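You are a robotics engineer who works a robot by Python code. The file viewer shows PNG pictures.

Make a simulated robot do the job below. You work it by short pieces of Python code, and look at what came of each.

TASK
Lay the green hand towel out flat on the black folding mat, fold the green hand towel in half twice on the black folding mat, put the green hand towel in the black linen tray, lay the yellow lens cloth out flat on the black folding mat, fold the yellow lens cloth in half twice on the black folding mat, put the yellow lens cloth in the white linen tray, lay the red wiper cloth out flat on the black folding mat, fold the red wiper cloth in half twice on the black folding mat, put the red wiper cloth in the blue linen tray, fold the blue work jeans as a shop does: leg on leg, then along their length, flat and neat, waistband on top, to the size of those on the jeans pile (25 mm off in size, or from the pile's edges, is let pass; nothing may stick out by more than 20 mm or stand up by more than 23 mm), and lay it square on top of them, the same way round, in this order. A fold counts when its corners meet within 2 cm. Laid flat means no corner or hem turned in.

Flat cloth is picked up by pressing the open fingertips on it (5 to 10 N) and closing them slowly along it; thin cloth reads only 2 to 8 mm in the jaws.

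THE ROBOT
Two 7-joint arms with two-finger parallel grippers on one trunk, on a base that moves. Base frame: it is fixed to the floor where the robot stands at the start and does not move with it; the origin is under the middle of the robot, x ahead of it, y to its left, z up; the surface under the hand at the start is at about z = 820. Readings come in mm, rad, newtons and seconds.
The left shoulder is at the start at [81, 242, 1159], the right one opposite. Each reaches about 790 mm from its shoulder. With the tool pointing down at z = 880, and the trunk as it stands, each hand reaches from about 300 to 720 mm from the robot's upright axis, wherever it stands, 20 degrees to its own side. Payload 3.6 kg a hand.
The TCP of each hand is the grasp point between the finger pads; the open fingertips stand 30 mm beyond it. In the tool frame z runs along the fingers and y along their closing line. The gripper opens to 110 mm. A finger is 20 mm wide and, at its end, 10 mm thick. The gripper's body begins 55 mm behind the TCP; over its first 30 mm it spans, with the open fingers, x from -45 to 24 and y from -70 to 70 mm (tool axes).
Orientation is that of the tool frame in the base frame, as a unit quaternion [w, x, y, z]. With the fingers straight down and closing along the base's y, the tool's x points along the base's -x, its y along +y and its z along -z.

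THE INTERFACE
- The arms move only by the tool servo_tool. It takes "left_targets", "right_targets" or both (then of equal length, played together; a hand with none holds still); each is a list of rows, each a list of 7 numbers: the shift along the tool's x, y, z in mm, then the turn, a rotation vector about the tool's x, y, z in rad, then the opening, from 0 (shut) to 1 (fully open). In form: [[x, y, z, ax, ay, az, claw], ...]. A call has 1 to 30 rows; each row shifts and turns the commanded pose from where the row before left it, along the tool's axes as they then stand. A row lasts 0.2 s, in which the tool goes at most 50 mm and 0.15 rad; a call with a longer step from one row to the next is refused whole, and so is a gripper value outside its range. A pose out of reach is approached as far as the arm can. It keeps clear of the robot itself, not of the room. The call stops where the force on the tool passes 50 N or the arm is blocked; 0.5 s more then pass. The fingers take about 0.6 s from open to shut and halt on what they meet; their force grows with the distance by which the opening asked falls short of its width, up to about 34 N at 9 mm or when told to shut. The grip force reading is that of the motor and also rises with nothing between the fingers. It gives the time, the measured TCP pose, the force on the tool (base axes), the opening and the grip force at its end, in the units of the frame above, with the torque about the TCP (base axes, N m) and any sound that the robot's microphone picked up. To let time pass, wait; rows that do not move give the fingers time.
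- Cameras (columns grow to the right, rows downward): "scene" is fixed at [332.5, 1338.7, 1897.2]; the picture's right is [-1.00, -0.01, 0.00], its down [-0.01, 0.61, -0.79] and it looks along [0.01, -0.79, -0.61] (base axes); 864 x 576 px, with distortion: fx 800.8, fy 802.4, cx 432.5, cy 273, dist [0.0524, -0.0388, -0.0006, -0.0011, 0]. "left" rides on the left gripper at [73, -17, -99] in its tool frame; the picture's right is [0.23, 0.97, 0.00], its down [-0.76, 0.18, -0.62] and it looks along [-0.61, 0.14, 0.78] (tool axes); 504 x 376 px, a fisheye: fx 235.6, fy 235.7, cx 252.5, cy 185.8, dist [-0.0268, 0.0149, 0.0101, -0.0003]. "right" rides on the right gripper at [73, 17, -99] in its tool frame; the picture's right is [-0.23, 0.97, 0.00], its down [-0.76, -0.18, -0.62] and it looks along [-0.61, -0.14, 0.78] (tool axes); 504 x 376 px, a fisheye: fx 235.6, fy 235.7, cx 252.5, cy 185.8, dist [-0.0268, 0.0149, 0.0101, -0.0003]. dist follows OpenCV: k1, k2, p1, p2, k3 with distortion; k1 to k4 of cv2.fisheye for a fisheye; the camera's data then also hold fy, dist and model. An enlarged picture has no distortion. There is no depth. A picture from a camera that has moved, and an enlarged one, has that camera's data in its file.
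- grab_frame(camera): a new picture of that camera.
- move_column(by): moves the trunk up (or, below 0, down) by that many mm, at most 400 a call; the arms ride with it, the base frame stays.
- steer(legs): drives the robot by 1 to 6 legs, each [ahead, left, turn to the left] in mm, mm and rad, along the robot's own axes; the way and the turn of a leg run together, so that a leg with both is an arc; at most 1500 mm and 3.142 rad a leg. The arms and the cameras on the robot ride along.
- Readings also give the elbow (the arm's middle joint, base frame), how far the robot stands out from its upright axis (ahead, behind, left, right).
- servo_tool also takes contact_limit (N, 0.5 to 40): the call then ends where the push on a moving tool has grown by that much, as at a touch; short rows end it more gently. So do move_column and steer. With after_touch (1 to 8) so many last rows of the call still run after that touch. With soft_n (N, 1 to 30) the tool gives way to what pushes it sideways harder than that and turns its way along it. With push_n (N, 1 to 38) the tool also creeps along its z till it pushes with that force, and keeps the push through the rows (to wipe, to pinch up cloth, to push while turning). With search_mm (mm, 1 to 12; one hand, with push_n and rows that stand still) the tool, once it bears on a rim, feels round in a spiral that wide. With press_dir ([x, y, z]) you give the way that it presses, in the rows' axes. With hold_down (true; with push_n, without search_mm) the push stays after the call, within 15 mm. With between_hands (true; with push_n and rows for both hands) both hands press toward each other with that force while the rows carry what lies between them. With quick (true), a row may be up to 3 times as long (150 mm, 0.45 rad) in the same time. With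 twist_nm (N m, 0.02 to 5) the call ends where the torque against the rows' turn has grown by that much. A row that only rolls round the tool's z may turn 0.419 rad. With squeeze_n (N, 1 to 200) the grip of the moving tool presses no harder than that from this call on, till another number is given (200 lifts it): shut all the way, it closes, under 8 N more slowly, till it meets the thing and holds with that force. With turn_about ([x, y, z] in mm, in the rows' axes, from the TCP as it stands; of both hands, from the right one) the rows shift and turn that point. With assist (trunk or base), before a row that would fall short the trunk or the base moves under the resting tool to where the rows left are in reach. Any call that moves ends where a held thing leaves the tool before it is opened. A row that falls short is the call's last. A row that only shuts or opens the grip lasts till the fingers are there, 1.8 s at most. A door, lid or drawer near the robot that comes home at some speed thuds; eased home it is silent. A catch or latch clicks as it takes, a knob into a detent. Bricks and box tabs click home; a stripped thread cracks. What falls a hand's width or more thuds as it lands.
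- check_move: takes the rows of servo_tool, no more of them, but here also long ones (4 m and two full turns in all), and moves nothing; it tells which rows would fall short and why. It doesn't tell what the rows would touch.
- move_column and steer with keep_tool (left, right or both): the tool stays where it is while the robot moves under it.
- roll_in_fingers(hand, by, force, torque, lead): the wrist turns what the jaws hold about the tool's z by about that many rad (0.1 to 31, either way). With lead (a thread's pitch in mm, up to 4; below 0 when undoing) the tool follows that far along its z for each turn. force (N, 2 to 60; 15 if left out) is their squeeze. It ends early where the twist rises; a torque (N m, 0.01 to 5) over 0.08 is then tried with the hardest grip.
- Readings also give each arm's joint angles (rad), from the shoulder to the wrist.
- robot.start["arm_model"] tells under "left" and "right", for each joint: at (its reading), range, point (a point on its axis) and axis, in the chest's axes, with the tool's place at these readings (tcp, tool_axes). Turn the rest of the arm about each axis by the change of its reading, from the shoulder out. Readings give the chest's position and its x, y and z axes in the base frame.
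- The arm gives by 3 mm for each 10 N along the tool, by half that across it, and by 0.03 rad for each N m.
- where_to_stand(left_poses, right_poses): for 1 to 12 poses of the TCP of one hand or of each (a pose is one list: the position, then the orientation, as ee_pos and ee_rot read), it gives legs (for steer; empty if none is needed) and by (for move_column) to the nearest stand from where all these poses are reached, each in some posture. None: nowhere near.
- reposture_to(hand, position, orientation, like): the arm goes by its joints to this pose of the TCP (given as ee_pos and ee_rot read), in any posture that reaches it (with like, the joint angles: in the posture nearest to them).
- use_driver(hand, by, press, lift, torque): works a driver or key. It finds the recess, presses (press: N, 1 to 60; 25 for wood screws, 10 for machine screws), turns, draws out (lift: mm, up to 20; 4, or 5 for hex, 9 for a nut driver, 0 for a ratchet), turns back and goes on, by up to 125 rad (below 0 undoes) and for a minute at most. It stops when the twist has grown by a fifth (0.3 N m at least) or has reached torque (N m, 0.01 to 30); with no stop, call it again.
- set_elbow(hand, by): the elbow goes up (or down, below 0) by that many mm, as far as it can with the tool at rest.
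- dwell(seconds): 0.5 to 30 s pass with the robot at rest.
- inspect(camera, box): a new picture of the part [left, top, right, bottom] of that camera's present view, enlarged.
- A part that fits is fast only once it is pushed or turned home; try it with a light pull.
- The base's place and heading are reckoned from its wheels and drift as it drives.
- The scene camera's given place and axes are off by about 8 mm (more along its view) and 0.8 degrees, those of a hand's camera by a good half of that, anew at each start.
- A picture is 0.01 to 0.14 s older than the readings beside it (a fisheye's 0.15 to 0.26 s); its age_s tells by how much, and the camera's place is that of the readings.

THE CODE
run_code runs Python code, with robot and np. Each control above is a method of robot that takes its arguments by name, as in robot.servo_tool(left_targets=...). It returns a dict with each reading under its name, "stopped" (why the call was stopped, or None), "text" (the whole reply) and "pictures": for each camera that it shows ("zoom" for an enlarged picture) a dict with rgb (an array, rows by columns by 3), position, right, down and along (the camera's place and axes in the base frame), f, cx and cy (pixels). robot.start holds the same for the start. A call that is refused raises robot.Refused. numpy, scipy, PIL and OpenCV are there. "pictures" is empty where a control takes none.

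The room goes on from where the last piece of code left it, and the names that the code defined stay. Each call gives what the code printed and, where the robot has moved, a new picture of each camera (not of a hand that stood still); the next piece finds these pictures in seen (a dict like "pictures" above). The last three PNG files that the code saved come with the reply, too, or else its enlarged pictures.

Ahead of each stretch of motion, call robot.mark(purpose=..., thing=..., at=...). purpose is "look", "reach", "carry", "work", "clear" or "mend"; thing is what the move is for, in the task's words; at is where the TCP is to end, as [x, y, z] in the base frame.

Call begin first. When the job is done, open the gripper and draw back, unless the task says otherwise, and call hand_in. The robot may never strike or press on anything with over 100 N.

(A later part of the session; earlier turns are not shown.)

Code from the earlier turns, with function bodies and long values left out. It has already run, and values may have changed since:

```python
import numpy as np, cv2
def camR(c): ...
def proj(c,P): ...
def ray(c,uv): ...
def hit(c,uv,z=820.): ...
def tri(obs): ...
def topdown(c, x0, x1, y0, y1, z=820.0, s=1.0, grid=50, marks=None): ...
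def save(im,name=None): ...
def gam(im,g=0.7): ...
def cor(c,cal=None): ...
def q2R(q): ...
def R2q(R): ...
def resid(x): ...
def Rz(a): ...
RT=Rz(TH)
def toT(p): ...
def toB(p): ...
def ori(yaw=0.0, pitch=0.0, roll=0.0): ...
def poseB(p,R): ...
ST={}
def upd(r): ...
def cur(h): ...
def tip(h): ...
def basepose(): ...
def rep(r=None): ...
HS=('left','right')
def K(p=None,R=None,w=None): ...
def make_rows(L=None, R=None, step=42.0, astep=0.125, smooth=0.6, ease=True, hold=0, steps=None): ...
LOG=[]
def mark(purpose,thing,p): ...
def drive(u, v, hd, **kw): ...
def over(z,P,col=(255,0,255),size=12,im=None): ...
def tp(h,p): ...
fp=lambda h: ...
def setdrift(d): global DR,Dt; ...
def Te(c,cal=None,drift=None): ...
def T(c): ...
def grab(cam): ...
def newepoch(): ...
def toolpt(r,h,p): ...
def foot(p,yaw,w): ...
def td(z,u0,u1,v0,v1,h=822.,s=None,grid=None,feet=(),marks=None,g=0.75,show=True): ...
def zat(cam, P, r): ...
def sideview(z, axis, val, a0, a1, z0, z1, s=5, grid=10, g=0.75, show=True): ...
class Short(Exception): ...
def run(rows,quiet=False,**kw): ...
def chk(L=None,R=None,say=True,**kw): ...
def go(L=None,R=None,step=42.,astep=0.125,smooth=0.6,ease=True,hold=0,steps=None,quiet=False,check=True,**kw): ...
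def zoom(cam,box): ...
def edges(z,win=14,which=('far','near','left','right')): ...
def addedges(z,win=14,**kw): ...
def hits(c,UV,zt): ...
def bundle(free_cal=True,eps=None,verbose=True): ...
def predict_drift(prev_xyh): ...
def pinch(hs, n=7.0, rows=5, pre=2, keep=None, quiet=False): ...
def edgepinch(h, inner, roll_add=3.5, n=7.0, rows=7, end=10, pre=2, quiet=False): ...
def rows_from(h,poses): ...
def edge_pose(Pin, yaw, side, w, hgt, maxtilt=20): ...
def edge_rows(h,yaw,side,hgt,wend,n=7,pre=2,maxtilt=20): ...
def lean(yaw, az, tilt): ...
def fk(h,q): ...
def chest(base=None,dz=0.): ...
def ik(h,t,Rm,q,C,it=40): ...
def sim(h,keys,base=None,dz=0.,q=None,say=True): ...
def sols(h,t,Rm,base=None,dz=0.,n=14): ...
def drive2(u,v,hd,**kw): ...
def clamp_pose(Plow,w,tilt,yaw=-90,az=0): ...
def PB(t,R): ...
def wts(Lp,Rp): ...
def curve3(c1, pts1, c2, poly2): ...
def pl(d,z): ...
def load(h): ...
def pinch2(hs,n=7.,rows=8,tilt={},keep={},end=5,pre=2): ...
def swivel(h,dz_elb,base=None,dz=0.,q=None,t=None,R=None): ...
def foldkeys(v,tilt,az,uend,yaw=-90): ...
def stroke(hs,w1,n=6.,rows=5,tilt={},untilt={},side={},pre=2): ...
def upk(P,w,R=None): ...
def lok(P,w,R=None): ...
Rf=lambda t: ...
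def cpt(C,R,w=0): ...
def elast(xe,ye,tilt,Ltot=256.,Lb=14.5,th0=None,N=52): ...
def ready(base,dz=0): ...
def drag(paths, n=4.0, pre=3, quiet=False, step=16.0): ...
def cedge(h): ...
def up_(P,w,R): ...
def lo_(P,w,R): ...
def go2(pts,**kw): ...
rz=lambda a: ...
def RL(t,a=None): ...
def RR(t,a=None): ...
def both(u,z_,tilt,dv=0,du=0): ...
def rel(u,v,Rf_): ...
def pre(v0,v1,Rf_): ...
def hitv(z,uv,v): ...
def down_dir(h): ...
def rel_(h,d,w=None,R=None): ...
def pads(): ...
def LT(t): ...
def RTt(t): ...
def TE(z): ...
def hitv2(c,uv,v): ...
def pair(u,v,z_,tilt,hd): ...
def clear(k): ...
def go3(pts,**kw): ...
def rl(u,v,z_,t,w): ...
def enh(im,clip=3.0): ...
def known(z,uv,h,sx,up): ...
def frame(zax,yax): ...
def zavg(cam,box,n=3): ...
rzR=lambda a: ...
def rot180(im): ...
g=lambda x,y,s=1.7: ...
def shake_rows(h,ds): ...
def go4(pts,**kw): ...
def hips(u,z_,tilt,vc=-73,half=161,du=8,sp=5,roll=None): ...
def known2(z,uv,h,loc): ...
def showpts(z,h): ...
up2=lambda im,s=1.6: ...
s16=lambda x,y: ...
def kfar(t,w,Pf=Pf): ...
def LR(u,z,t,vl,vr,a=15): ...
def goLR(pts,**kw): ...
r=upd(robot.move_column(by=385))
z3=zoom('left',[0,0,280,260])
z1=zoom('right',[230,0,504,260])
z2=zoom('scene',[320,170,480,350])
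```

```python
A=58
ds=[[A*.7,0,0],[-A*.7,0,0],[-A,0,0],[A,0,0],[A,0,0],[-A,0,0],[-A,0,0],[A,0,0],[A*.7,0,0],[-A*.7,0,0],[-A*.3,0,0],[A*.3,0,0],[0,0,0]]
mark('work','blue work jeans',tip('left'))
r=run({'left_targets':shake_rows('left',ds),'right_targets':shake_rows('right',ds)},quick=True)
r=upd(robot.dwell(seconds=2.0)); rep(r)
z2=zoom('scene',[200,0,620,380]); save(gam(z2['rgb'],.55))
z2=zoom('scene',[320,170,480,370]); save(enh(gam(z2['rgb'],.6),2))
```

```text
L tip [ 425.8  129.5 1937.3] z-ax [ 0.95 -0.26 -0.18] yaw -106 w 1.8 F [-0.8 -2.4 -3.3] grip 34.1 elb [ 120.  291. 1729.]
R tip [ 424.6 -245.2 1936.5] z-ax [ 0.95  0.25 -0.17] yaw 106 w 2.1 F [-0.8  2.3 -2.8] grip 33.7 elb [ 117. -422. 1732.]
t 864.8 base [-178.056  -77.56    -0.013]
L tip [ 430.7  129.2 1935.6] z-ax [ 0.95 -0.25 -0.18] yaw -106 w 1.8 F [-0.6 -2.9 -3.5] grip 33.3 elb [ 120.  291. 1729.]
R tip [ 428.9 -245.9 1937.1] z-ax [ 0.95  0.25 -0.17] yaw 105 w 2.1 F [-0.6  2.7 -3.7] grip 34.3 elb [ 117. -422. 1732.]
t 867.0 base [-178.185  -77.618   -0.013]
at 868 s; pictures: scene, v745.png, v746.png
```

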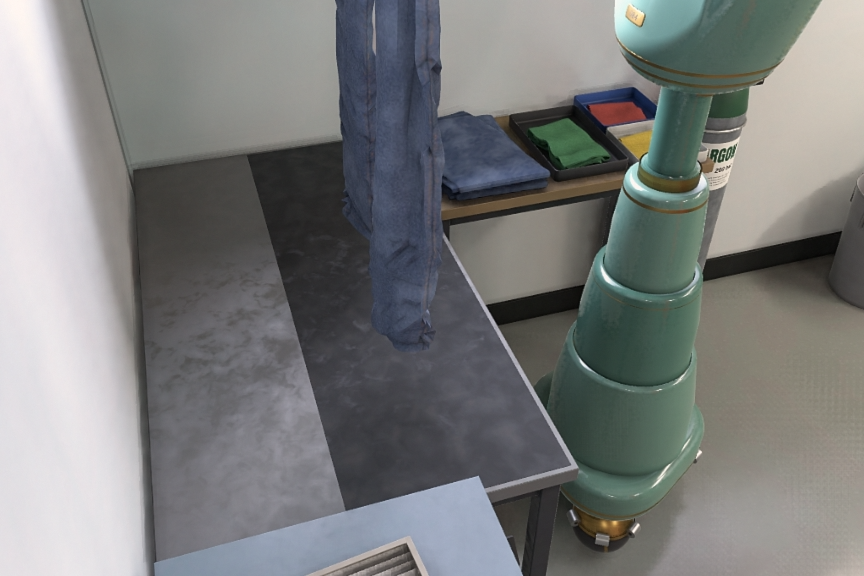

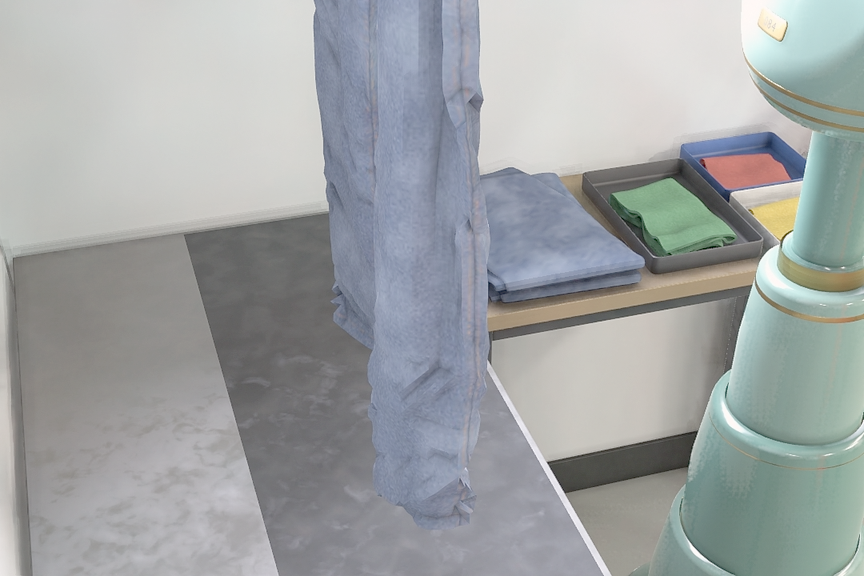

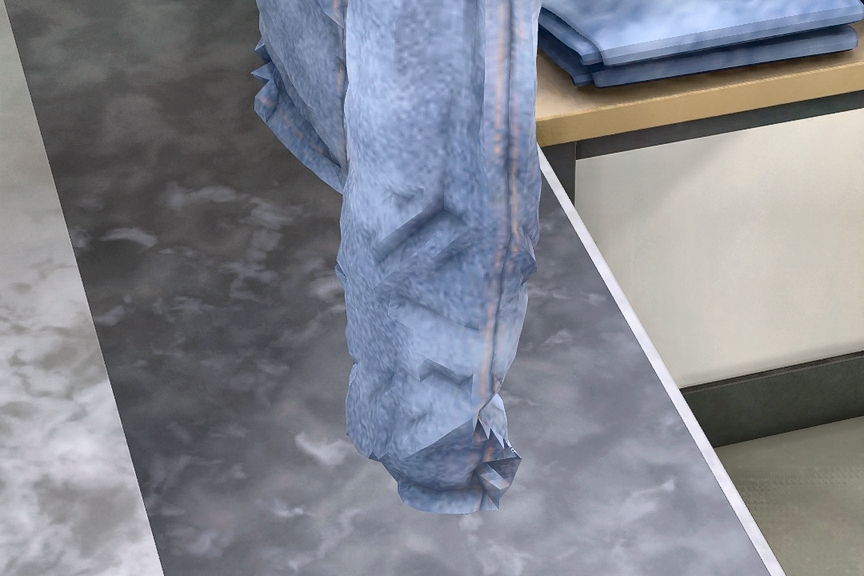

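```python
def test(pts,base=None,dz=0.,qs=None):
    out={}
    for i,h in enumerate(HS):
        ks=[LR(*p)[i] for p in pts]
        print(h); q,ok=sim(h,ks,base=base,dz=dz,q=None if qs is None else qs[h]); out[h]=q
    return out
c=100; HW=187
q1=test([(300,1930,70,c-60+HW,c-60-HW),(200,1900,55,c+HW,c-HW),(200,1750,45,c+HW,c-HW)])
q2=test([(310,1750,45,c+HW,c-HW),(520,1710,70,c+HW,c-HW),(570,1570,70,c+HW,c-HW)],base=(-68,-77,-0.7),qs=q1)
q3=test([(570,1570,80,c+HW,c-HW),(720,1340,80,c+HW,c-HW),(600,1150,65,c-40+HW,c-40-HW),(320,870,55,-83+HW,-83-HW)],base=(-68,-77,-0.7),dz=-380,qs=q2)
```

```text
left
[ 300.  227. 1930.] err 0 [ 1.93  0.8  -0.61  1.59  1.94 -2.11 -0.46] elbow [  56.  379. 1737.] wrist [ 100.  281. 2005.]
[ 200.  287. 1900.] err 0 [ 2.22  1.04 -0.86  1.6   2.58 -2.48 -0.2 ] elbow [ -20.  426. 1756.] wrist [  26.  334. 2026.]
[ 200.  287. 1750.] err 0 [ 1.82  1.33 -0.79  2.    2.5  -2.2  -0.31] elbow [ -62.  466. 1678.] wrist [  50.  327. 1906.]
right
[ 300. -147. 1930.] err 0 [ 2.04  0.31 -0.82  1.57  1.73 -2.14 -0.04] elbow [ 102. -392. 1788.] wrist [ 100. -201. 2005.]
[ 200.  -87. 1900.] err 0 [ 2.32  0.24 -1.03  1.55  2.29 -2.34  0.37] elbow [  57. -365. 1855.] wrist [  26. -134. 2026.]
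[ 200.  -87. 1750.] err 0 [ 2.11  0.33 -1.15  1.93  2.28 -2.22  0.56] elbow [  94. -393. 1800.] wrist [  50. -127. 1906.]
left
[ 310.  287. 1750.] err 0 [ 1.82  1.33 -0.79  2.    2.5  -2.2  -0.31] elbow [  48.  467. 1678.] wrist [ 160.  327. 1906.]
[ 520.  287. 1710.] err 0 [ 1.26  1.11 -0.64  1.76  1.54 -1.24 -0.94] elbow [ 113.  441. 1609.] wrist [ 320.  341. 1785.]
[ 570.  287. 1570.] err 0 [ 0.95  1.06 -0.67  1.67  1.26 -0.84 -1.1 ] elbow [ 111.  431. 1553.] wrist [ 370.  341. 1645.]
right
[ 310.  -87. 1750.] err 0 [ 2.11  0.33 -1.15  1.93  2.28 -2.22  0.56] elbow [ 205. -393. 1800.] wrist [ 160. -127. 1906.]
[ 520.  -87. 1710.] err 0 [ 1.49  0.26 -0.97  1.73  1.06 -1.75 -0.15] elbow [ 258. -374. 1625.] wrist [ 320. -141. 1785.]
[ 570.  -87. 1570.] err 0 [ 1.25  0.3  -1.11  1.63  0.69 -1.37 -0.23] elbow [ 245. -383. 1550.] wrist [ 370. -141. 1645.]
left
[ 570.  287. 1570.] err 0 [ 2.14  0.86 -0.55  1.46  1.71 -1.73 -0.86] elbow [ 273.  393. 1337.] wrist [ 361.  343. 1608.]
[ 720.  287. 1340.] err 0 [ 1.5   0.82 -0.48  1.44  1.32 -1.04 -1.25] elbow [ 287.  386. 1200.] wrist [ 511.  343. 1378.]
[ 600.  247. 1150.] err 0 [ 0.91  1.14 -0.44  2.04  1.11 -1.   -0.79] elbow [ 173.  446. 1157.] wrist [ 407.  299. 1243.]
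[320. 104. 870.] err 48 [-0.22  0.75 -0.61  2.33 -0.37 -0.89 -0.31] elbow [ -32.  370. 1041.] wrist [148. 151. 980.]
right
[ 570.  -87. 1570.] err 0 [ 2.19  0.04 -0.66  1.44  1.2  -1.99 -0.26] elbow [ 354. -313. 1374.] wrist [ 361. -143. 1608.]
[ 720.  -87. 1340.] err 0 [ 1.72  0.16 -0.9   1.41  0.67 -1.29 -0.46] elbow [ 372. -345. 1224.] wrist [ 511. -143. 1378.]
[ 600. -127. 1150.] err 0 [ 1.3   0.4  -0.94  2.01  0.76 -1.67 -0.2 ] elbow [ 317. -418. 1109.] wrist [ 407. -179. 1243.]
[ 320. -270.  870.] err 43 [ 0.09  1.02 -0.97  2.33 -0.41 -1.05  0.1 ] elbow [  35. -567. 1076.] wrist [ 148. -318.  981.]
at 868 s; pictures: none, as the robot has not moved
```

```python
mark('work','blue work jeans',(200,287,1760))
HW=187
goLR([(310,1935,70,25+HW,25-HW),(200,1915,56,c+HW,c-HW),(195,1765,48,c+HW,c-HW)],steps=[30,28,26],smooth=0.9,hold=3)
z2=zoom('scene',[300,100,660,480]); save(gam(z2['rgb'],.55))
```

```text
L tip [ 195.4  286.6 1764.3] z-ax [ 0.72 -0.2  -0.66] yaw -105 w 1.8 F [-0.  -0.9 -3.5] grip 34.5 elb [ -74.  470. 1681.]
R tip [ 194.3  -87.7 1763.5] z-ax [ 0.72  0.2  -0.67] yaw 105 w 2.1 F [ 0.6  2.2 -3.2] grip 33.5 elb [  80. -401. 1814.]
t 873.0 base [-178.15   -77.525   -0.013]
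at 873 s; pictures: scene, right, left, v747.png
```

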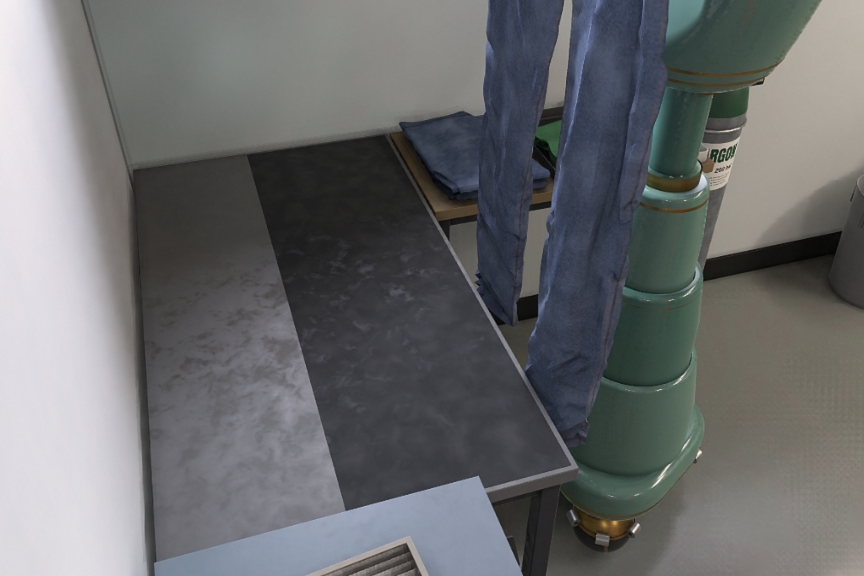

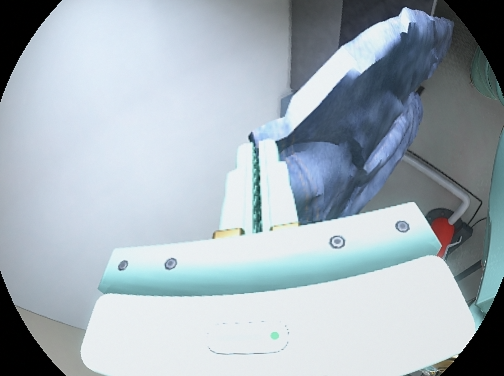

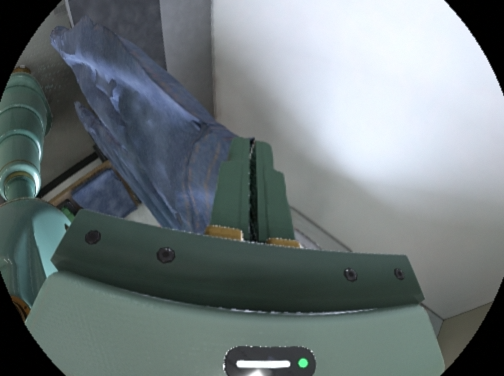

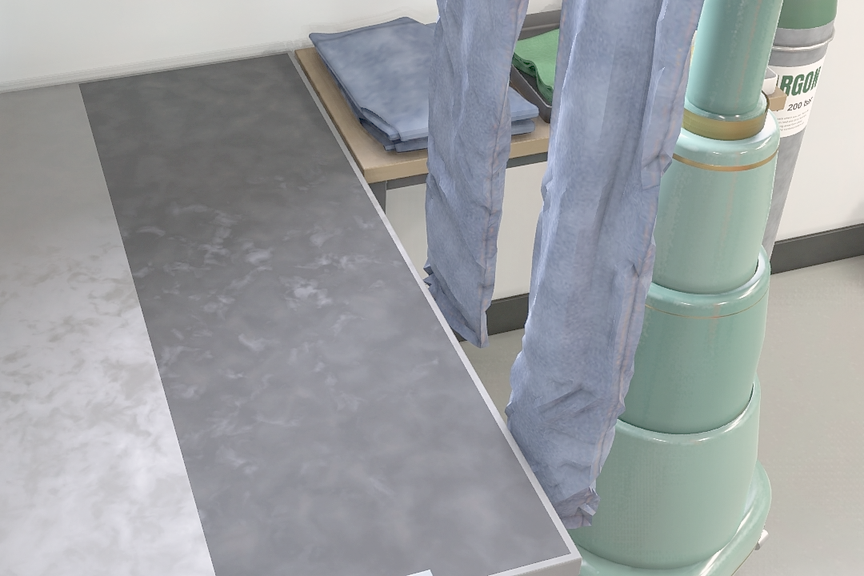

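```python
z2=zoom('scene',[455,240,555,340]); save(enh(gam(z2['rgb'],.6),2))
z3=zoom('scene',[505,320,645,460]); save(enh(gam(z3['rgb'],.6),2))
z4=zoom('scene',[400,0,740,460]); sideview(z4,'u',200,-250,450,680,1380,s=1.15,grid=50,g=.6)
```

```text
at 878 s; pictures: v748.png, v749.png, v750.png
```

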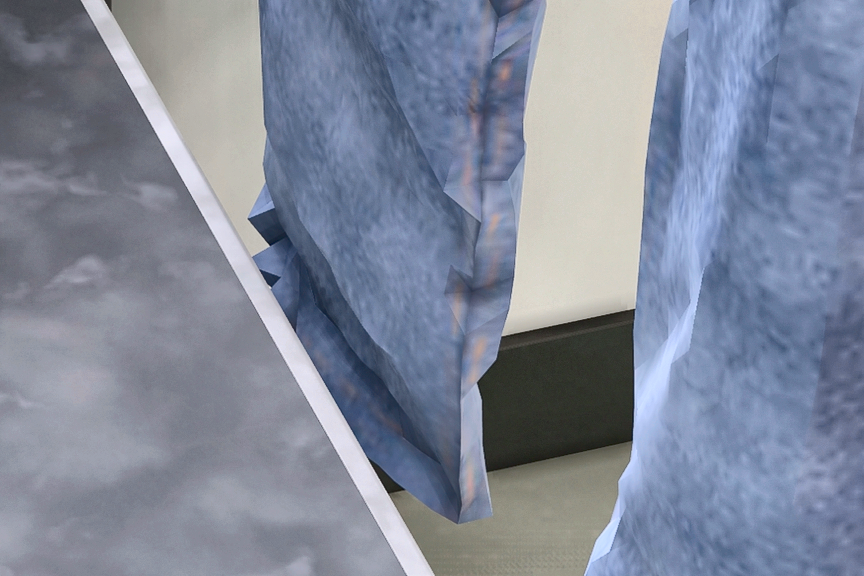

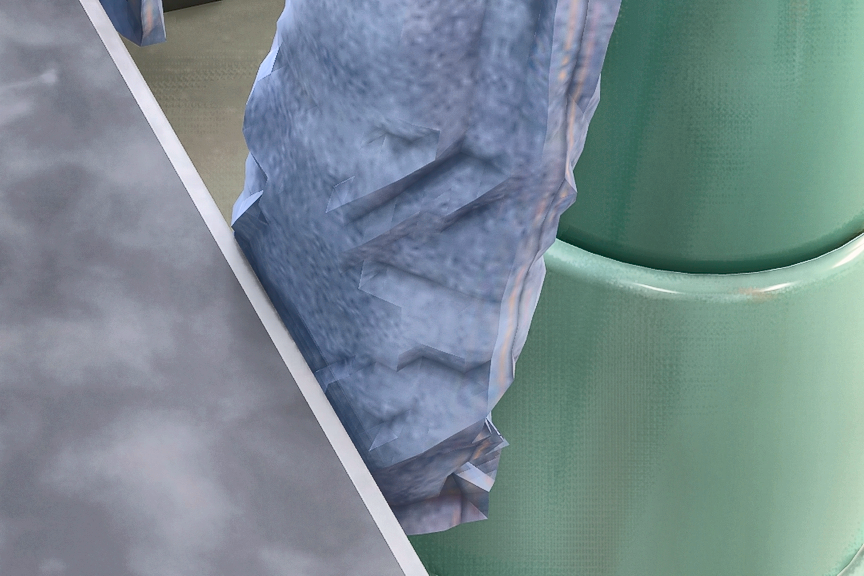

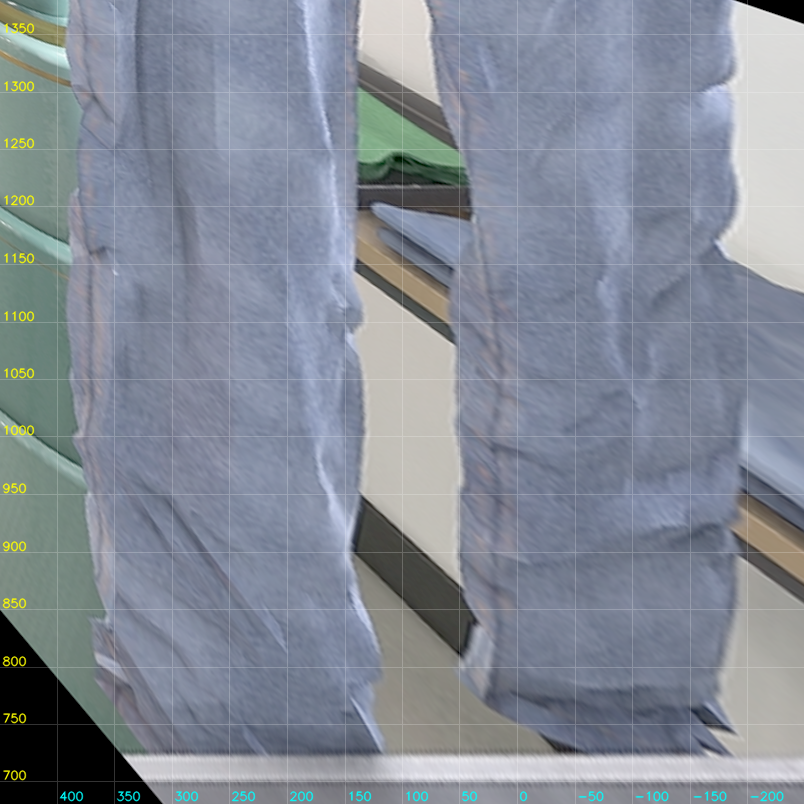

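```python
mark('work','blue work jeans',(520,287,1660))
goLR([(215,1715,50,c+HW,c-HW),(300,1695,56,c+HW,c-HW),(400,1675,64,c+HW,c-HW)],step=30,smooth=0.9)
drive2(-68,-77.5,-0.7)
z2=zoom('scene',[200,100,660,480]); save(gam(z2['rgb'],.55))
```

```text
L tip [ 400.4  288.1 1673. ] z-ax [ 0.87 -0.24 -0.44] yaw -105 w 1.8 F [-0.3 -2.5 -2.7] grip 34.8 elb [ -17.  449. 1627.]
R tip [ 400.2  -88.3 1672.9] z-ax [ 0.87  0.23 -0.44] yaw 105 w 2.1 F [-0.5  2.5 -2.5] grip 33.9 elb [ 140. -391. 1650.]
t 880.3 base [-178.15   -77.525   -0.013]
L tip [ 506.5  288.1 1675. ] z-ax [ 0.87 -0.24 -0.44] yaw -105 w 1.8 F [-0.8 -1.6 -3.2] grip 34.0 elb [  93.  454. 1631.]
R tip [ 508.6  -85.  1676.9] z-ax [ 0.87  0.23 -0.44] yaw 106 w 2.1 F [-1.3  1.9 -2.6] grip 34.0 elb [ 252. -390. 1649.]
t 882.6 base [-70.842 -73.459  -0.006]
predicted base [-70.841 -73.473  -0.006]
at 883 s; pictures: scene, right, left, v751.png
```

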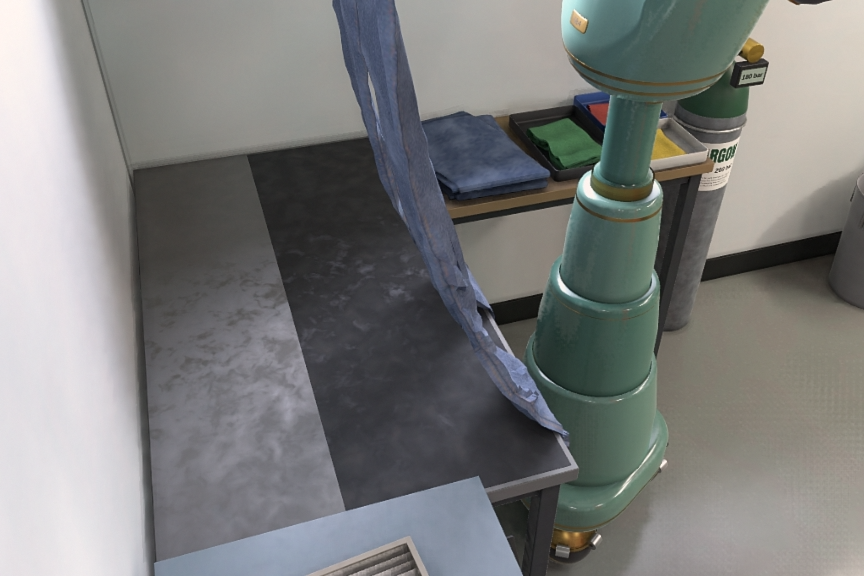

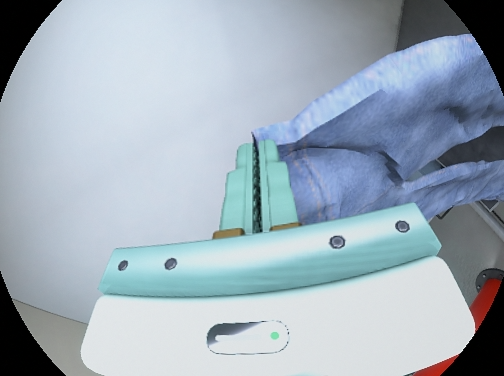

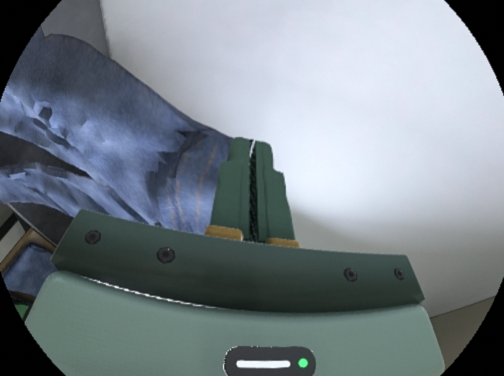

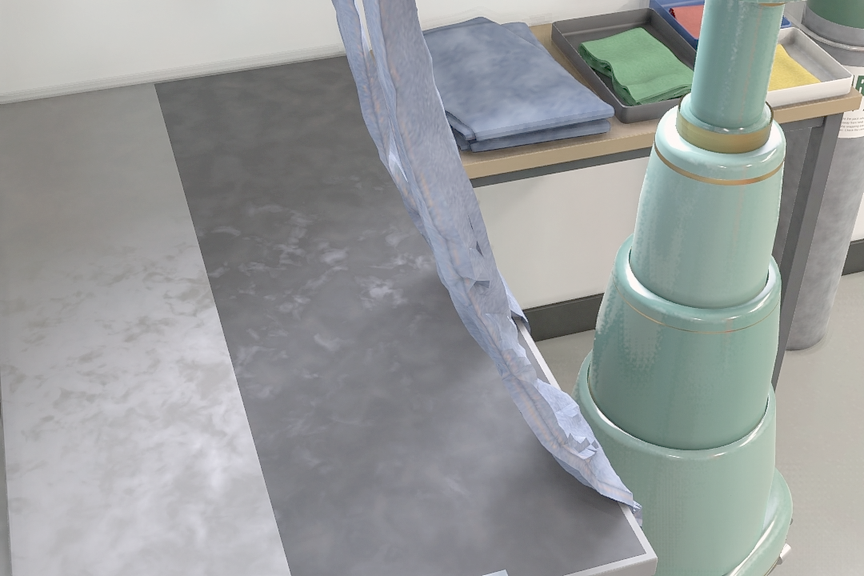

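```python
z3=zoom('scene',[450,270,610,460]); save(enh(gam(z3['rgb'],.6),2))
mark('work','blue work jeans',(555,287,1540))
goLR([(515,1620,66,c+HW+1,c-HW+2),(560,1530,70,c+HW+1,c-HW+2)],step=28,smooth=0.9,hold=2)
z2=zoom('scene',[200,100,660,480]); save(gam(z2['rgb'],.55))
```

```text
L tip [ 561.2  287.1 1528.2] z-ax [ 0.91 -0.24 -0.34] yaw -105 w 1.8 F [-0.6 -1.5 -2.5] grip 34.0 elb [  93.  443. 1573.]
R tip [ 561.1  -85.8 1527. ] z-ax [ 0.91  0.24 -0.35] yaw 105 w 2.1 F [ 0.   1.7 -1.9] grip 33.7 elb [ 241. -398. 1552.]
t 888.3 base [-70.935 -73.437  -0.006]
at 889 s; pictures: scene, right, left, v752.png, v753.png
```

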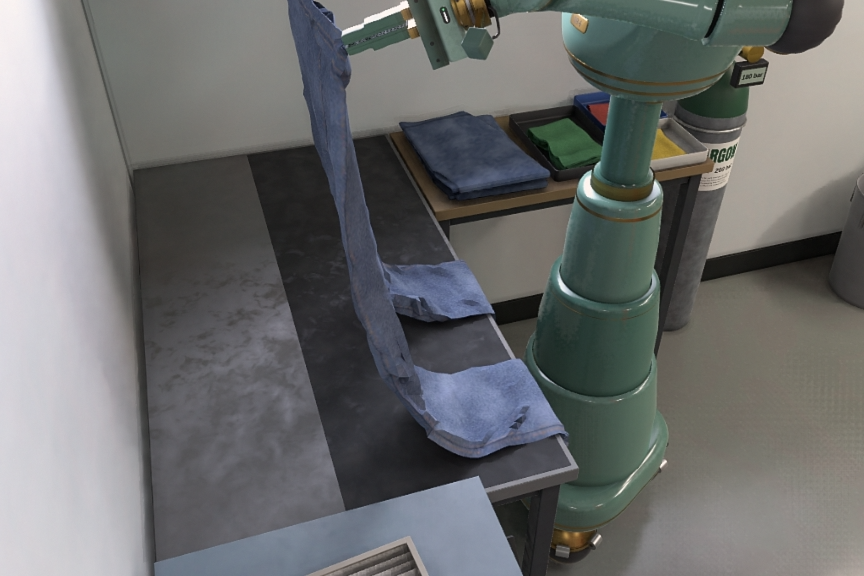

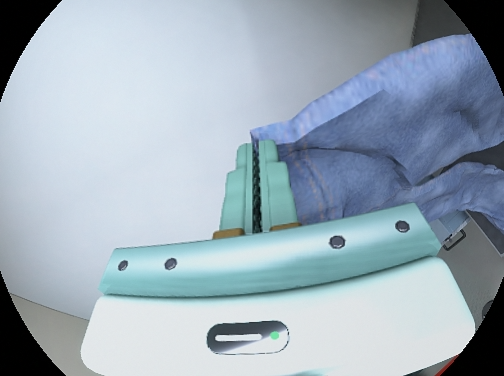

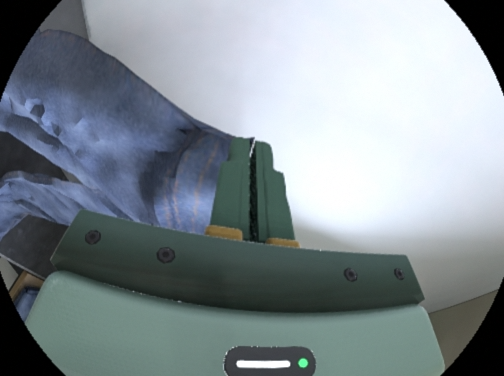

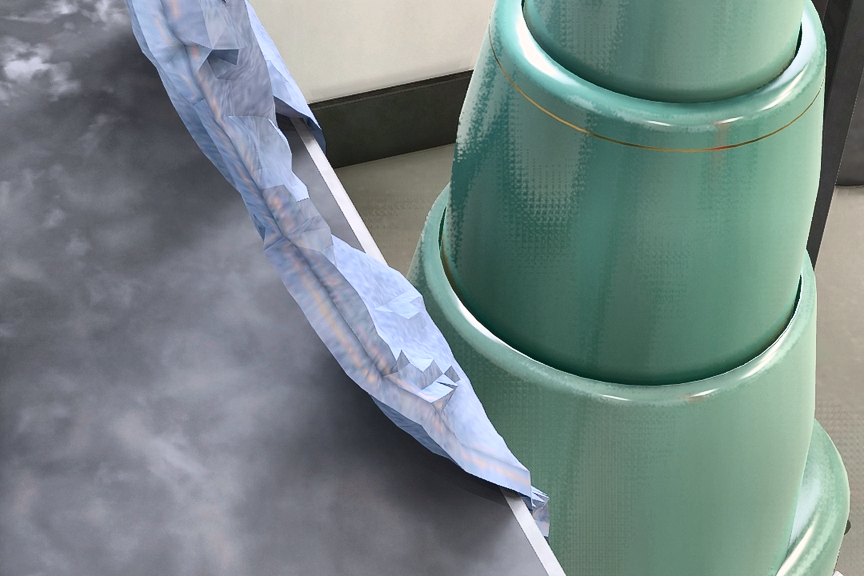

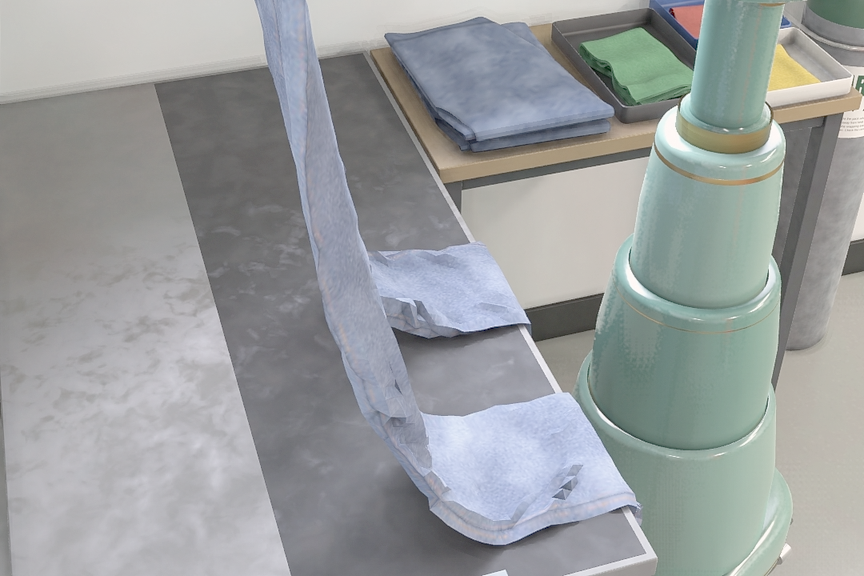

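```python
mark('work','blue work jeans',(675,287,1600))
goLR([(675,1600,80,c+HW+1,c-HW+2)],step=24,hold=2)
z2=zoom('scene',[200,100,660,480]); save(gam(z2['rgb'],.55))
z3=zoom('scene',[420,240,610,470]); save(enh(gam(z3['rgb'],.6),2))
```

```text
L tip [ 676.1  291.2 1600.1] z-ax [ 0.95 -0.25 -0.17] yaw -106 w 1.8 F [-0.2 -1.9 -2.7] grip 34.0 elb [ 183.  377. 1580.]
R tip [ 674.7  -83.4 1600.5] z-ax [ 0.95  0.26 -0.17] yaw 104 w 2.1 F [ 0.1  1.3 -1.5] grip 34.5 elb [ 258. -342. 1601.]
t 891.3 base [-70.935 -73.437  -0.006]
at 892 s; pictures: scene, right, left, v754.png, v755.png
```

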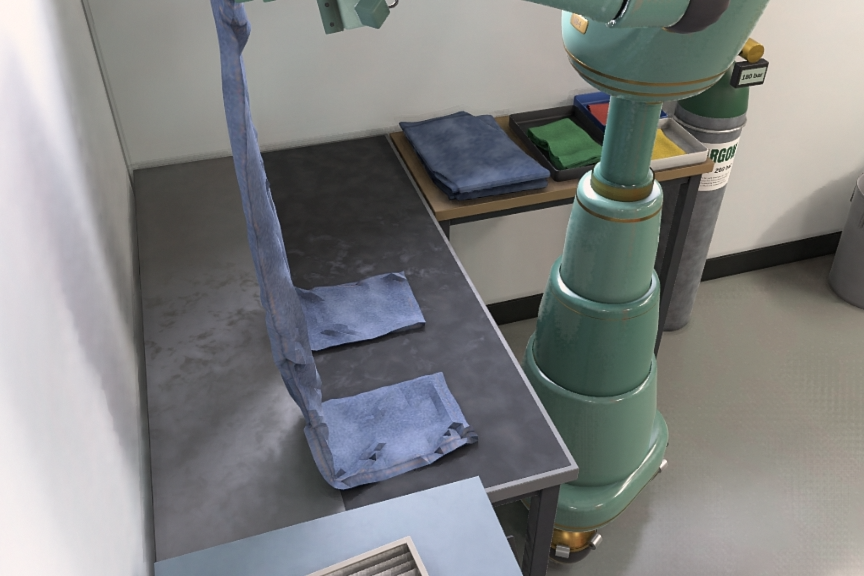

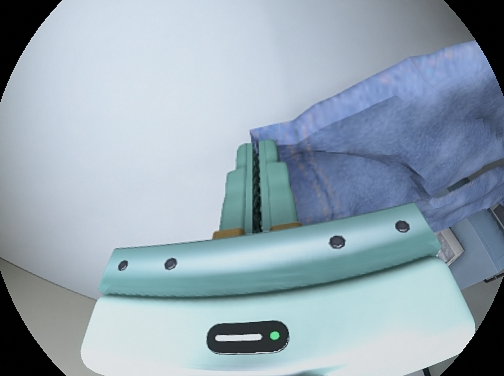

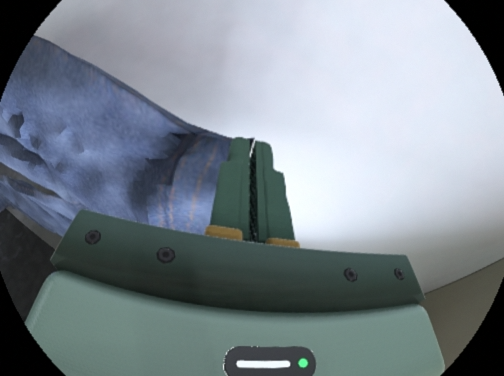

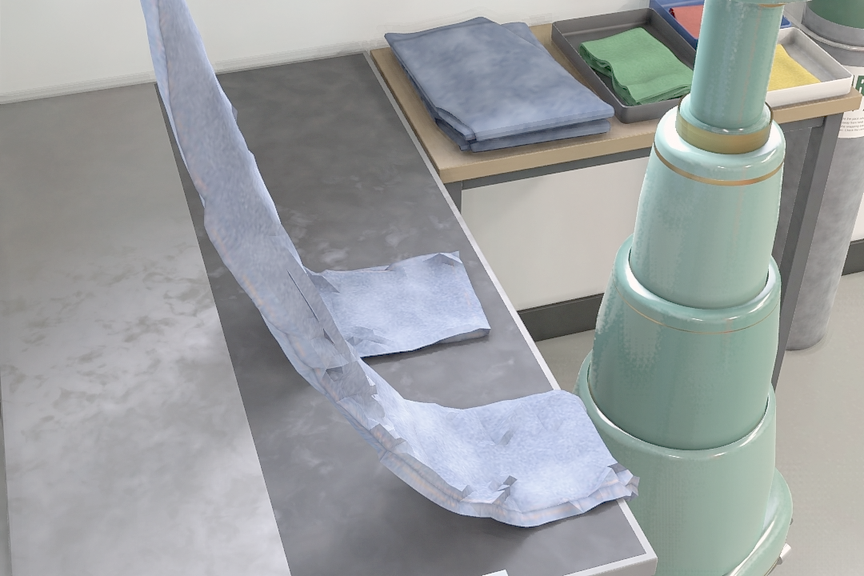

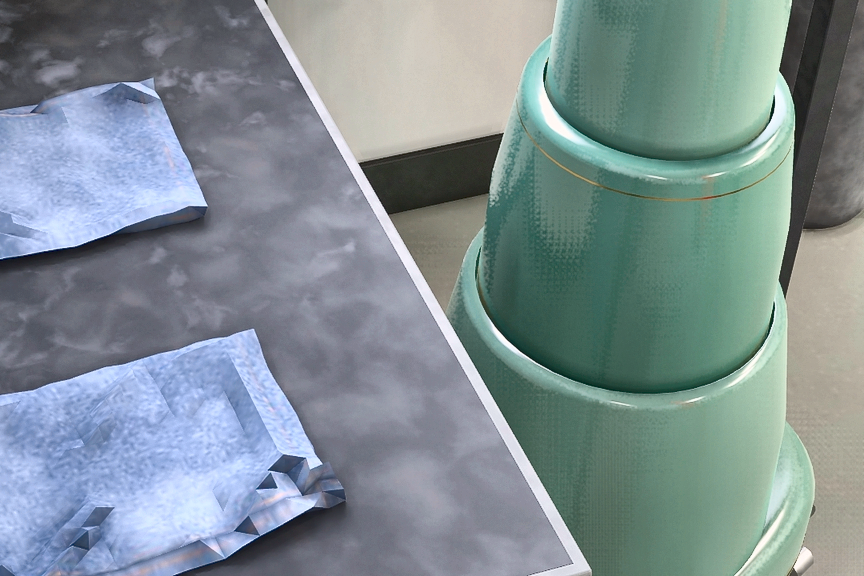

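```python
z2=zoom('scene',[270,240,520,510]); save(enh(gam(z2['rgb'],.6),1.5))
td(z2,330,750,-220,420,h=826,g=.6)
z3=zoom('scene',[410,390,500,470]); save(enh(gam(z3['rgb'],.6),1.5))
```

```text
at 897 s; pictures: v756.png, v757.png, v758.png
```

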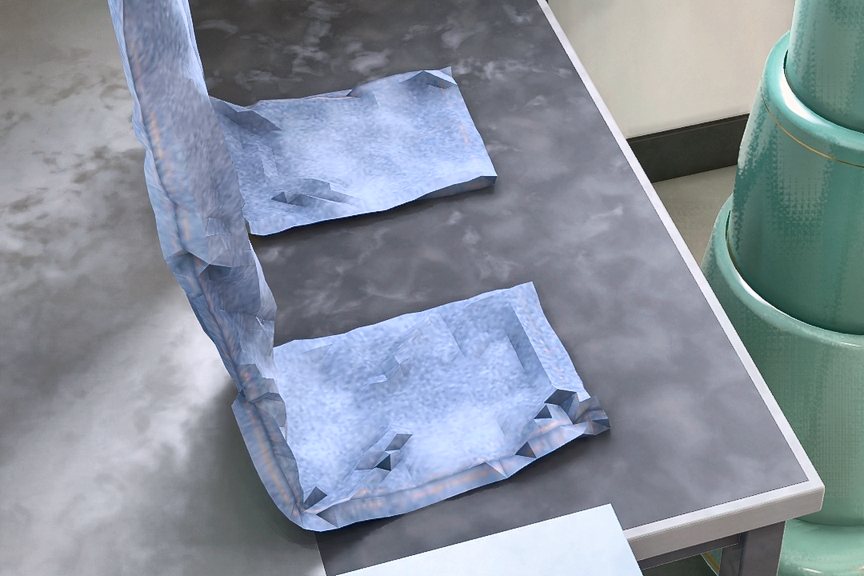

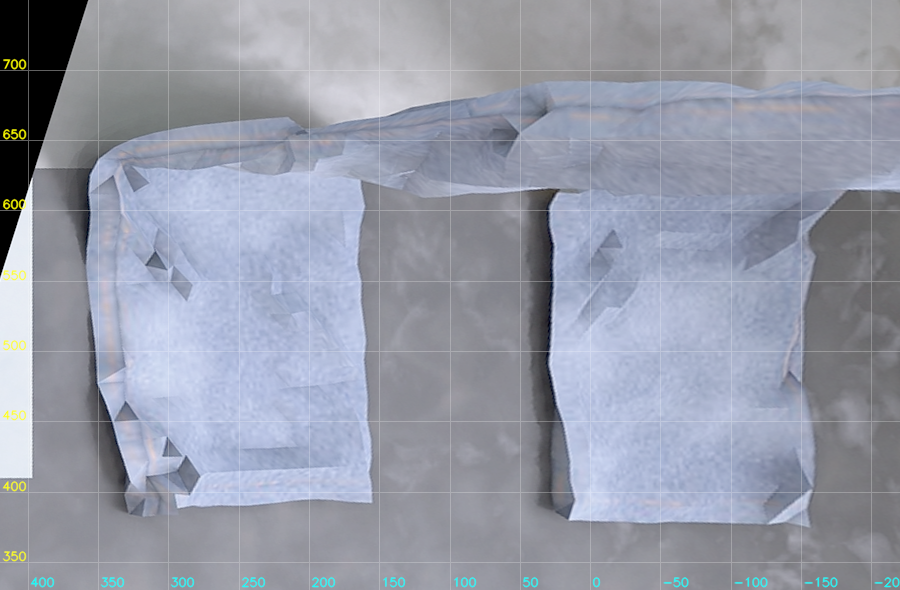

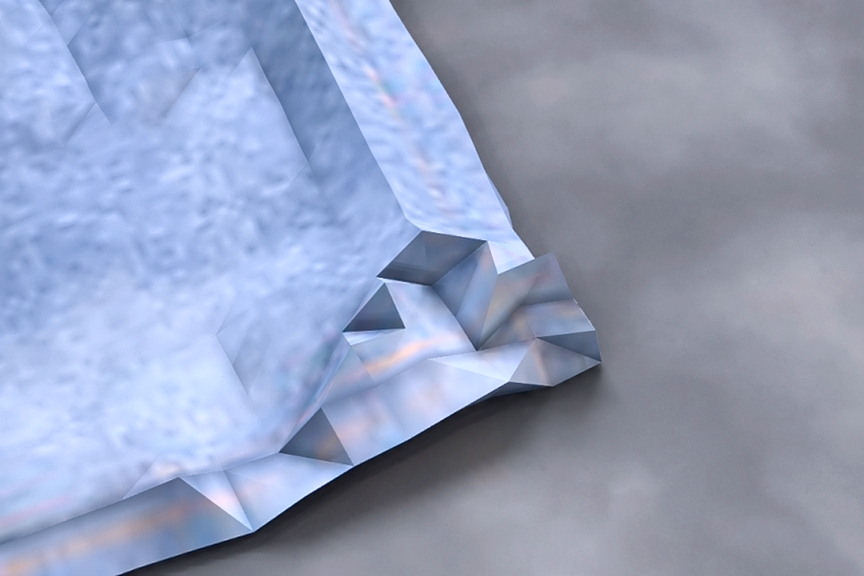

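```python
for dz in (0,-200,-380):
    print('dz',dz)
    test([(700,1570,85,c+HW,c-HW),(740,1520,85,c+HW,c-HW),(775,1470,85,c+HW,c-HW),(775,1380,80,c+HW,c-HW),(600,1200,70,c+HW,c-HW)],dz=dz)
```

```text
dz 0
left
[ 700.  287. 1570.] err 0 [ 1.19  0.69 -0.87  0.93  1.72 -0.34 -2.05] elbow [ 200.  348. 1557.] wrist [ 488.  344. 1589.]
[ 740.  287. 1520.] err 5 [ 1.31  0.33 -0.3   0.19  2.03 -0.6  -2.97] elbow [ 251.  259. 1586.] wrist [ 525.  342. 1540.]
[ 775.  287. 1470.] err 52 [ 1.22  0.25  0.17  0.26  1.57 -0.58 -2.97] elbow [ 248.  249. 1557.] wrist [ 522.  325. 1504.]
[ 775.  287. 1380.] err 76 [ 1.11  0.24  0.13  0.28  1.57 -0.54 -2.97] elbow [ 239.  245. 1526.] wrist [ 508.  317. 1447.]
[ 600.  287. 1200.] err 59 [ 0.59  0.23  0.28  0.63  1.57 -0.67 -2.97] elbow [ 148.  245. 1400.] wrist [ 396.  338. 1284.]
right
[ 700.  -87. 1570.] err 0 [ 1.36  0.09 -1.28  0.89  0.13 -0.59 -0.17] elbow [ 258. -318. 1578.] wrist [ 488. -144. 1589.]
[ 740.  -87. 1520.] err 8 [ 1.36 -0.21 -1.09  0.19 -0.66 -0.13  0.18] elbow [ 246. -227. 1586.] wrist [ 521. -146. 1541.]
[ 775.  -87. 1470.] err 53 [ 1.26 -0.23 -0.55  0.19 -1.62 -0.07  0.55] elbow [ 244. -233. 1566.] wrist [ 516. -157. 1502.]
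[ 775.  -87. 1380.] err 77 [ 1.1  -0.35  0.52  0.32 -2.31  0.11  0.04] elbow [ 228. -225. 1522.] wrist [ 499. -162. 1445.]
[ 600.  -87. 1200.] err 79 [ 0.83 -0.36  0.76  0.17 -0.97  0.28 -1.7 ] elbow [ 186. -227. 1450.] wrist [ 400. -140. 1275.]
dz -200
left
[ 700.  287. 1570.] err 0 [ 1.66  0.83 -0.86  1.2   1.44 -0.78 -1.37] elbow [ 244.  381. 1439.] wrist [ 488.  344. 1589.]
[ 740.  287. 1520.] err 0 [ 1.6   0.73 -0.85  1.02  1.49 -0.65 -1.59] elbow [ 263.  357. 1423.] wrist [ 528.  344. 1539.]
[ 775.  287. 1470.] err 0 [ 1.56  0.59 -0.79  0.76  1.65 -0.57 -1.95] elbow [ 285.  323. 1411.] wrist [ 563.  344. 1489.]
[ 775.  287. 1380.] err 0 [ 1.43  0.59 -0.79  0.76  1.67 -0.53 -2.03] elbow [ 280.  322. 1377.] wrist [ 566.  343. 1418.]
[ 600.  287. 1200.] err 0 [ 0.72  1.05 -0.71  1.64  0.8  -0.38 -1.03] elbow [ 126.  428. 1303.] wrist [ 400.  341. 1275.]
right
[ 700.  -87. 1570.] err 0 [ 1.82  0.18 -1.16  1.18  0.71 -1.01 -0.38] elbow [ 318. -348. 1475.] wrist [ 488. -144. 1589.]
[ 740.  -87. 1520.] err 0 [ 1.76  0.12 -1.21  0.98  0.59 -0.8  -0.43] elbow [ 321. -328. 1456.] wrist [ 528. -144. 1539.]
[ 775.  -87. 1470.] err 0 [ 1.72  0.01 -1.25  0.71  0.48 -0.56 -0.47] elbow [ 321. -295. 1442.] wrist [ 563. -144. 1489.]
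[ 775.  -87. 1380.] err 0 [ 1.6   0.01 -1.28  0.7   0.41 -0.53 -0.43] elbow [ 319. -294. 1404.] wrist [ 566. -143. 1418.]
[ 600.  -87. 1200.] err 0 [ 1.11  0.33 -1.26  1.61  0.22 -1.14 -0.06] elbow [ 259. -393. 1266.] wrist [ 400. -141. 1275.]
dz -380
left
[ 700.  287. 1570.] err 0 [ 2.22  0.67 -0.79  0.93  1.56 -1.21 -1.33] elbow [ 305.  342. 1365.] wrist [ 488.  344. 1589.]
[ 740.  287. 1520.] err 0 [ 2.12  0.65 -0.78  0.88  1.53 -1.07 -1.44] elbow [ 318.  337. 1340.] wrist [ 528.  344. 1539.]
[ 775.  287. 1470.] err 0 [ 2.03  0.61 -0.77  0.81  1.52 -0.94 -1.57] elbow [ 330.  327. 1319.] wrist [ 563.  344. 1489.]
[ 775.  287. 1380.] err 0 [ 1.84  0.72 -0.8   1.02  1.49 -0.9  -1.47] elbow [ 318.  354. 1269.] wrist [ 566.  343. 1418.]
[ 600.  287. 1200.] err 0 [ 1.26  1.39 -0.83  1.99  1.17 -0.69 -0.83] elbow [ 145.  470. 1230.] wrist [ 400.  341. 1275.]
right
[ 700.  -87. 1570.] err 0 [ 2.29  0.04 -0.97  0.9   1.03 -1.22 -0.63] elbow [ 342. -306. 1399.] wrist [ 488. -144. 1589.]
[ 740.  -87. 1520.] err 0 [ 2.2   0.03 -1.01  0.85  0.94 -1.07 -0.67] elbow [ 353. -303. 1373.] wrist [ 528. -144. 1539.]
[ 775.  -87. 1470.] err 0 [ 2.13  0.01 -1.05  0.77  0.86 -0.91 -0.71] elbow [ 361. -296. 1349.] wrist [ 563. -144. 1489.]
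[ 775.  -87. 1380.] err 0 [ 1.97  0.09 -1.09  0.99  0.8  -0.99 -0.57] elbow [ 372. -322. 1299.] wrist [ 566. -143. 1418.]
[ 600.  -87. 1200.] err 0 [ 1.56  0.37 -1.16  1.96  0.78 -1.67  0.03] elbow [ 348. -407. 1175.] wrist [ 400. -141. 1275.]
at 897 s; pictures: none, as the robot has not moved
```

```python
mark('work','blue work jeans',(440,288,1045))
r=upd(robot.move_column(by=-370,keep_tool='both')); rep(r)
vl,vr=c+HW+1,c-HW+2
goLR([(730,1546,82,vl,vr),(782,1488,84,vl,vr),(785,1428,82,vl,vr),(740,1375,78,vl,vr),(600,1232,66,vl,vr),(450,1060,52,vl,vr)],steps=[26,24,22,26,32,32],smooth=0.7,hold=1)
z2=zoom('scene',[100,100,620,520]); save(gam(z2['rgb'],.55))
```

```text
L tip [ 676.4  290.9 1599.3] z-ax [ 0.95 -0.25 -0.17] yaw -106 w 1.8 F [ 0.7 -1.8 -2.8] grip 34.0 elb [ 226.  315. 1476.]
R tip [ 675.3  -83.8 1600.2] z-ax [ 0.95  0.26 -0.17] yaw 104 w 2.1 F [-0.3  2.3 -2.6] grip 34.1 elb [ 247. -280. 1502.]
t 901.2 base [-70.935 -73.437  -0.006]
Traceback (most recent call last):
  File "code432", line 4, in <module>
    goLR([(730,1546,82,vl,vr),(782,1488,84,vl,vr),(785,1428,82,vl,vr),(740,1375,78,vl,vr),(600,1232,66,vl,vr),(450,1060,52,vl,vr)],steps=[26,24,22,26,32,32],smooth=0.7,hold=1)
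    ~~~~^^^^^^^^^^^^^^^^^^^^^^^^^^^^^^^^^^^^^^^^^^^^^^^^^^^^^^^^^^^^^^^^^^^^^^^^^^^^^^^^^^^^^^^^^^^^^^^^^^^^^^^^^^^^^^^^^^^^^^^^^^^^^^^^^^^^^^^^^^^^^^^^^^^^^^^^^^^^^^^^^^^^^^^
  File "code417", line 6, in goLR
    return go(L=[k[0] for k in ks],R=[k[1] for k in ks],**kw)
Short: not moved: left hand would fall short: row 3, 4, 5, 6, 7 (row 3: the arm is stretched; short by 9.0 mm and 0.0 rad; another posture of the arm reaches the last pose; with assist the robot looks for a place from which the rows are in reach)
right hand would fall short: row 3, 4, 5, 6 (row 3: the arm is stretched; short by 18.0 mm and 0.0 rad; another posture of the arm reaches the last pose; with assist the robot looks for a place from which the rows are in reach)
at 902 s; pictures: scene
```

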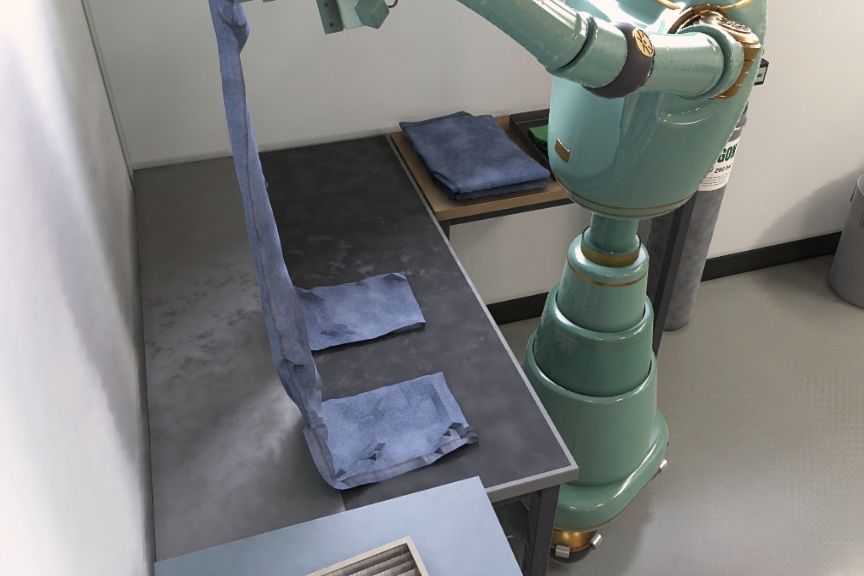

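```python
print(chest()[0].round(0))
def chkLR(pts,**kw):
    ks=[LR(*p) for p in pts]
    return chk(L=[k[0] for k in ks],R=[k[1] for k in ks],**kw)
for a in (15,0):
  for U in (730,745,760):
    chkLR([(U-40,1560,98,vl,vr,a),(U-10,1490,100,vl,vr,a),(U,1420,96,vl,vr,a),(U-40,1350,85,vl,vr,a),(600,1225,66,vl,vr),(450,1060,52,vl,vr)],steps=[26,24,22,26,32,32])
```

```text
[ -57.  -71. 1388.]
25 rows; every row is in reach
26 rows; every row is in reach
26 rows; left hand would fall short: row 9 (row 9: the arm is stretched; short by 11.0 mm and 0.017 rad; another posture of the arm reaches the last pose; with assist the robot looks for a place from which the rows are in reach)
right hand would fall short: row 6, 7 (row 6: the arm is stretched; short by 5.0 mm and 0.0 rad; another posture of the arm reaches the last pose; with assist the robot looks for a place from which the rows are in reach)
26 rows; every row is in reach
26 rows; right hand would fall short: row 8 (row 8: the arm is stretched; short by 23.0 mm and 0.017 rad; another posture of the arm reaches the last pose; with assist the robot looks for a place from which the rows are in reach)
27 rows; right hand would fall short: row 5, 6, 7 (row 5: the arm is stretched; short by 23.0 mm and 0.017 rad; another posture of the arm reaches the last pose; with assist the robot looks for a place from which the rows are in reach)
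at 902 s; pictures: scene
```

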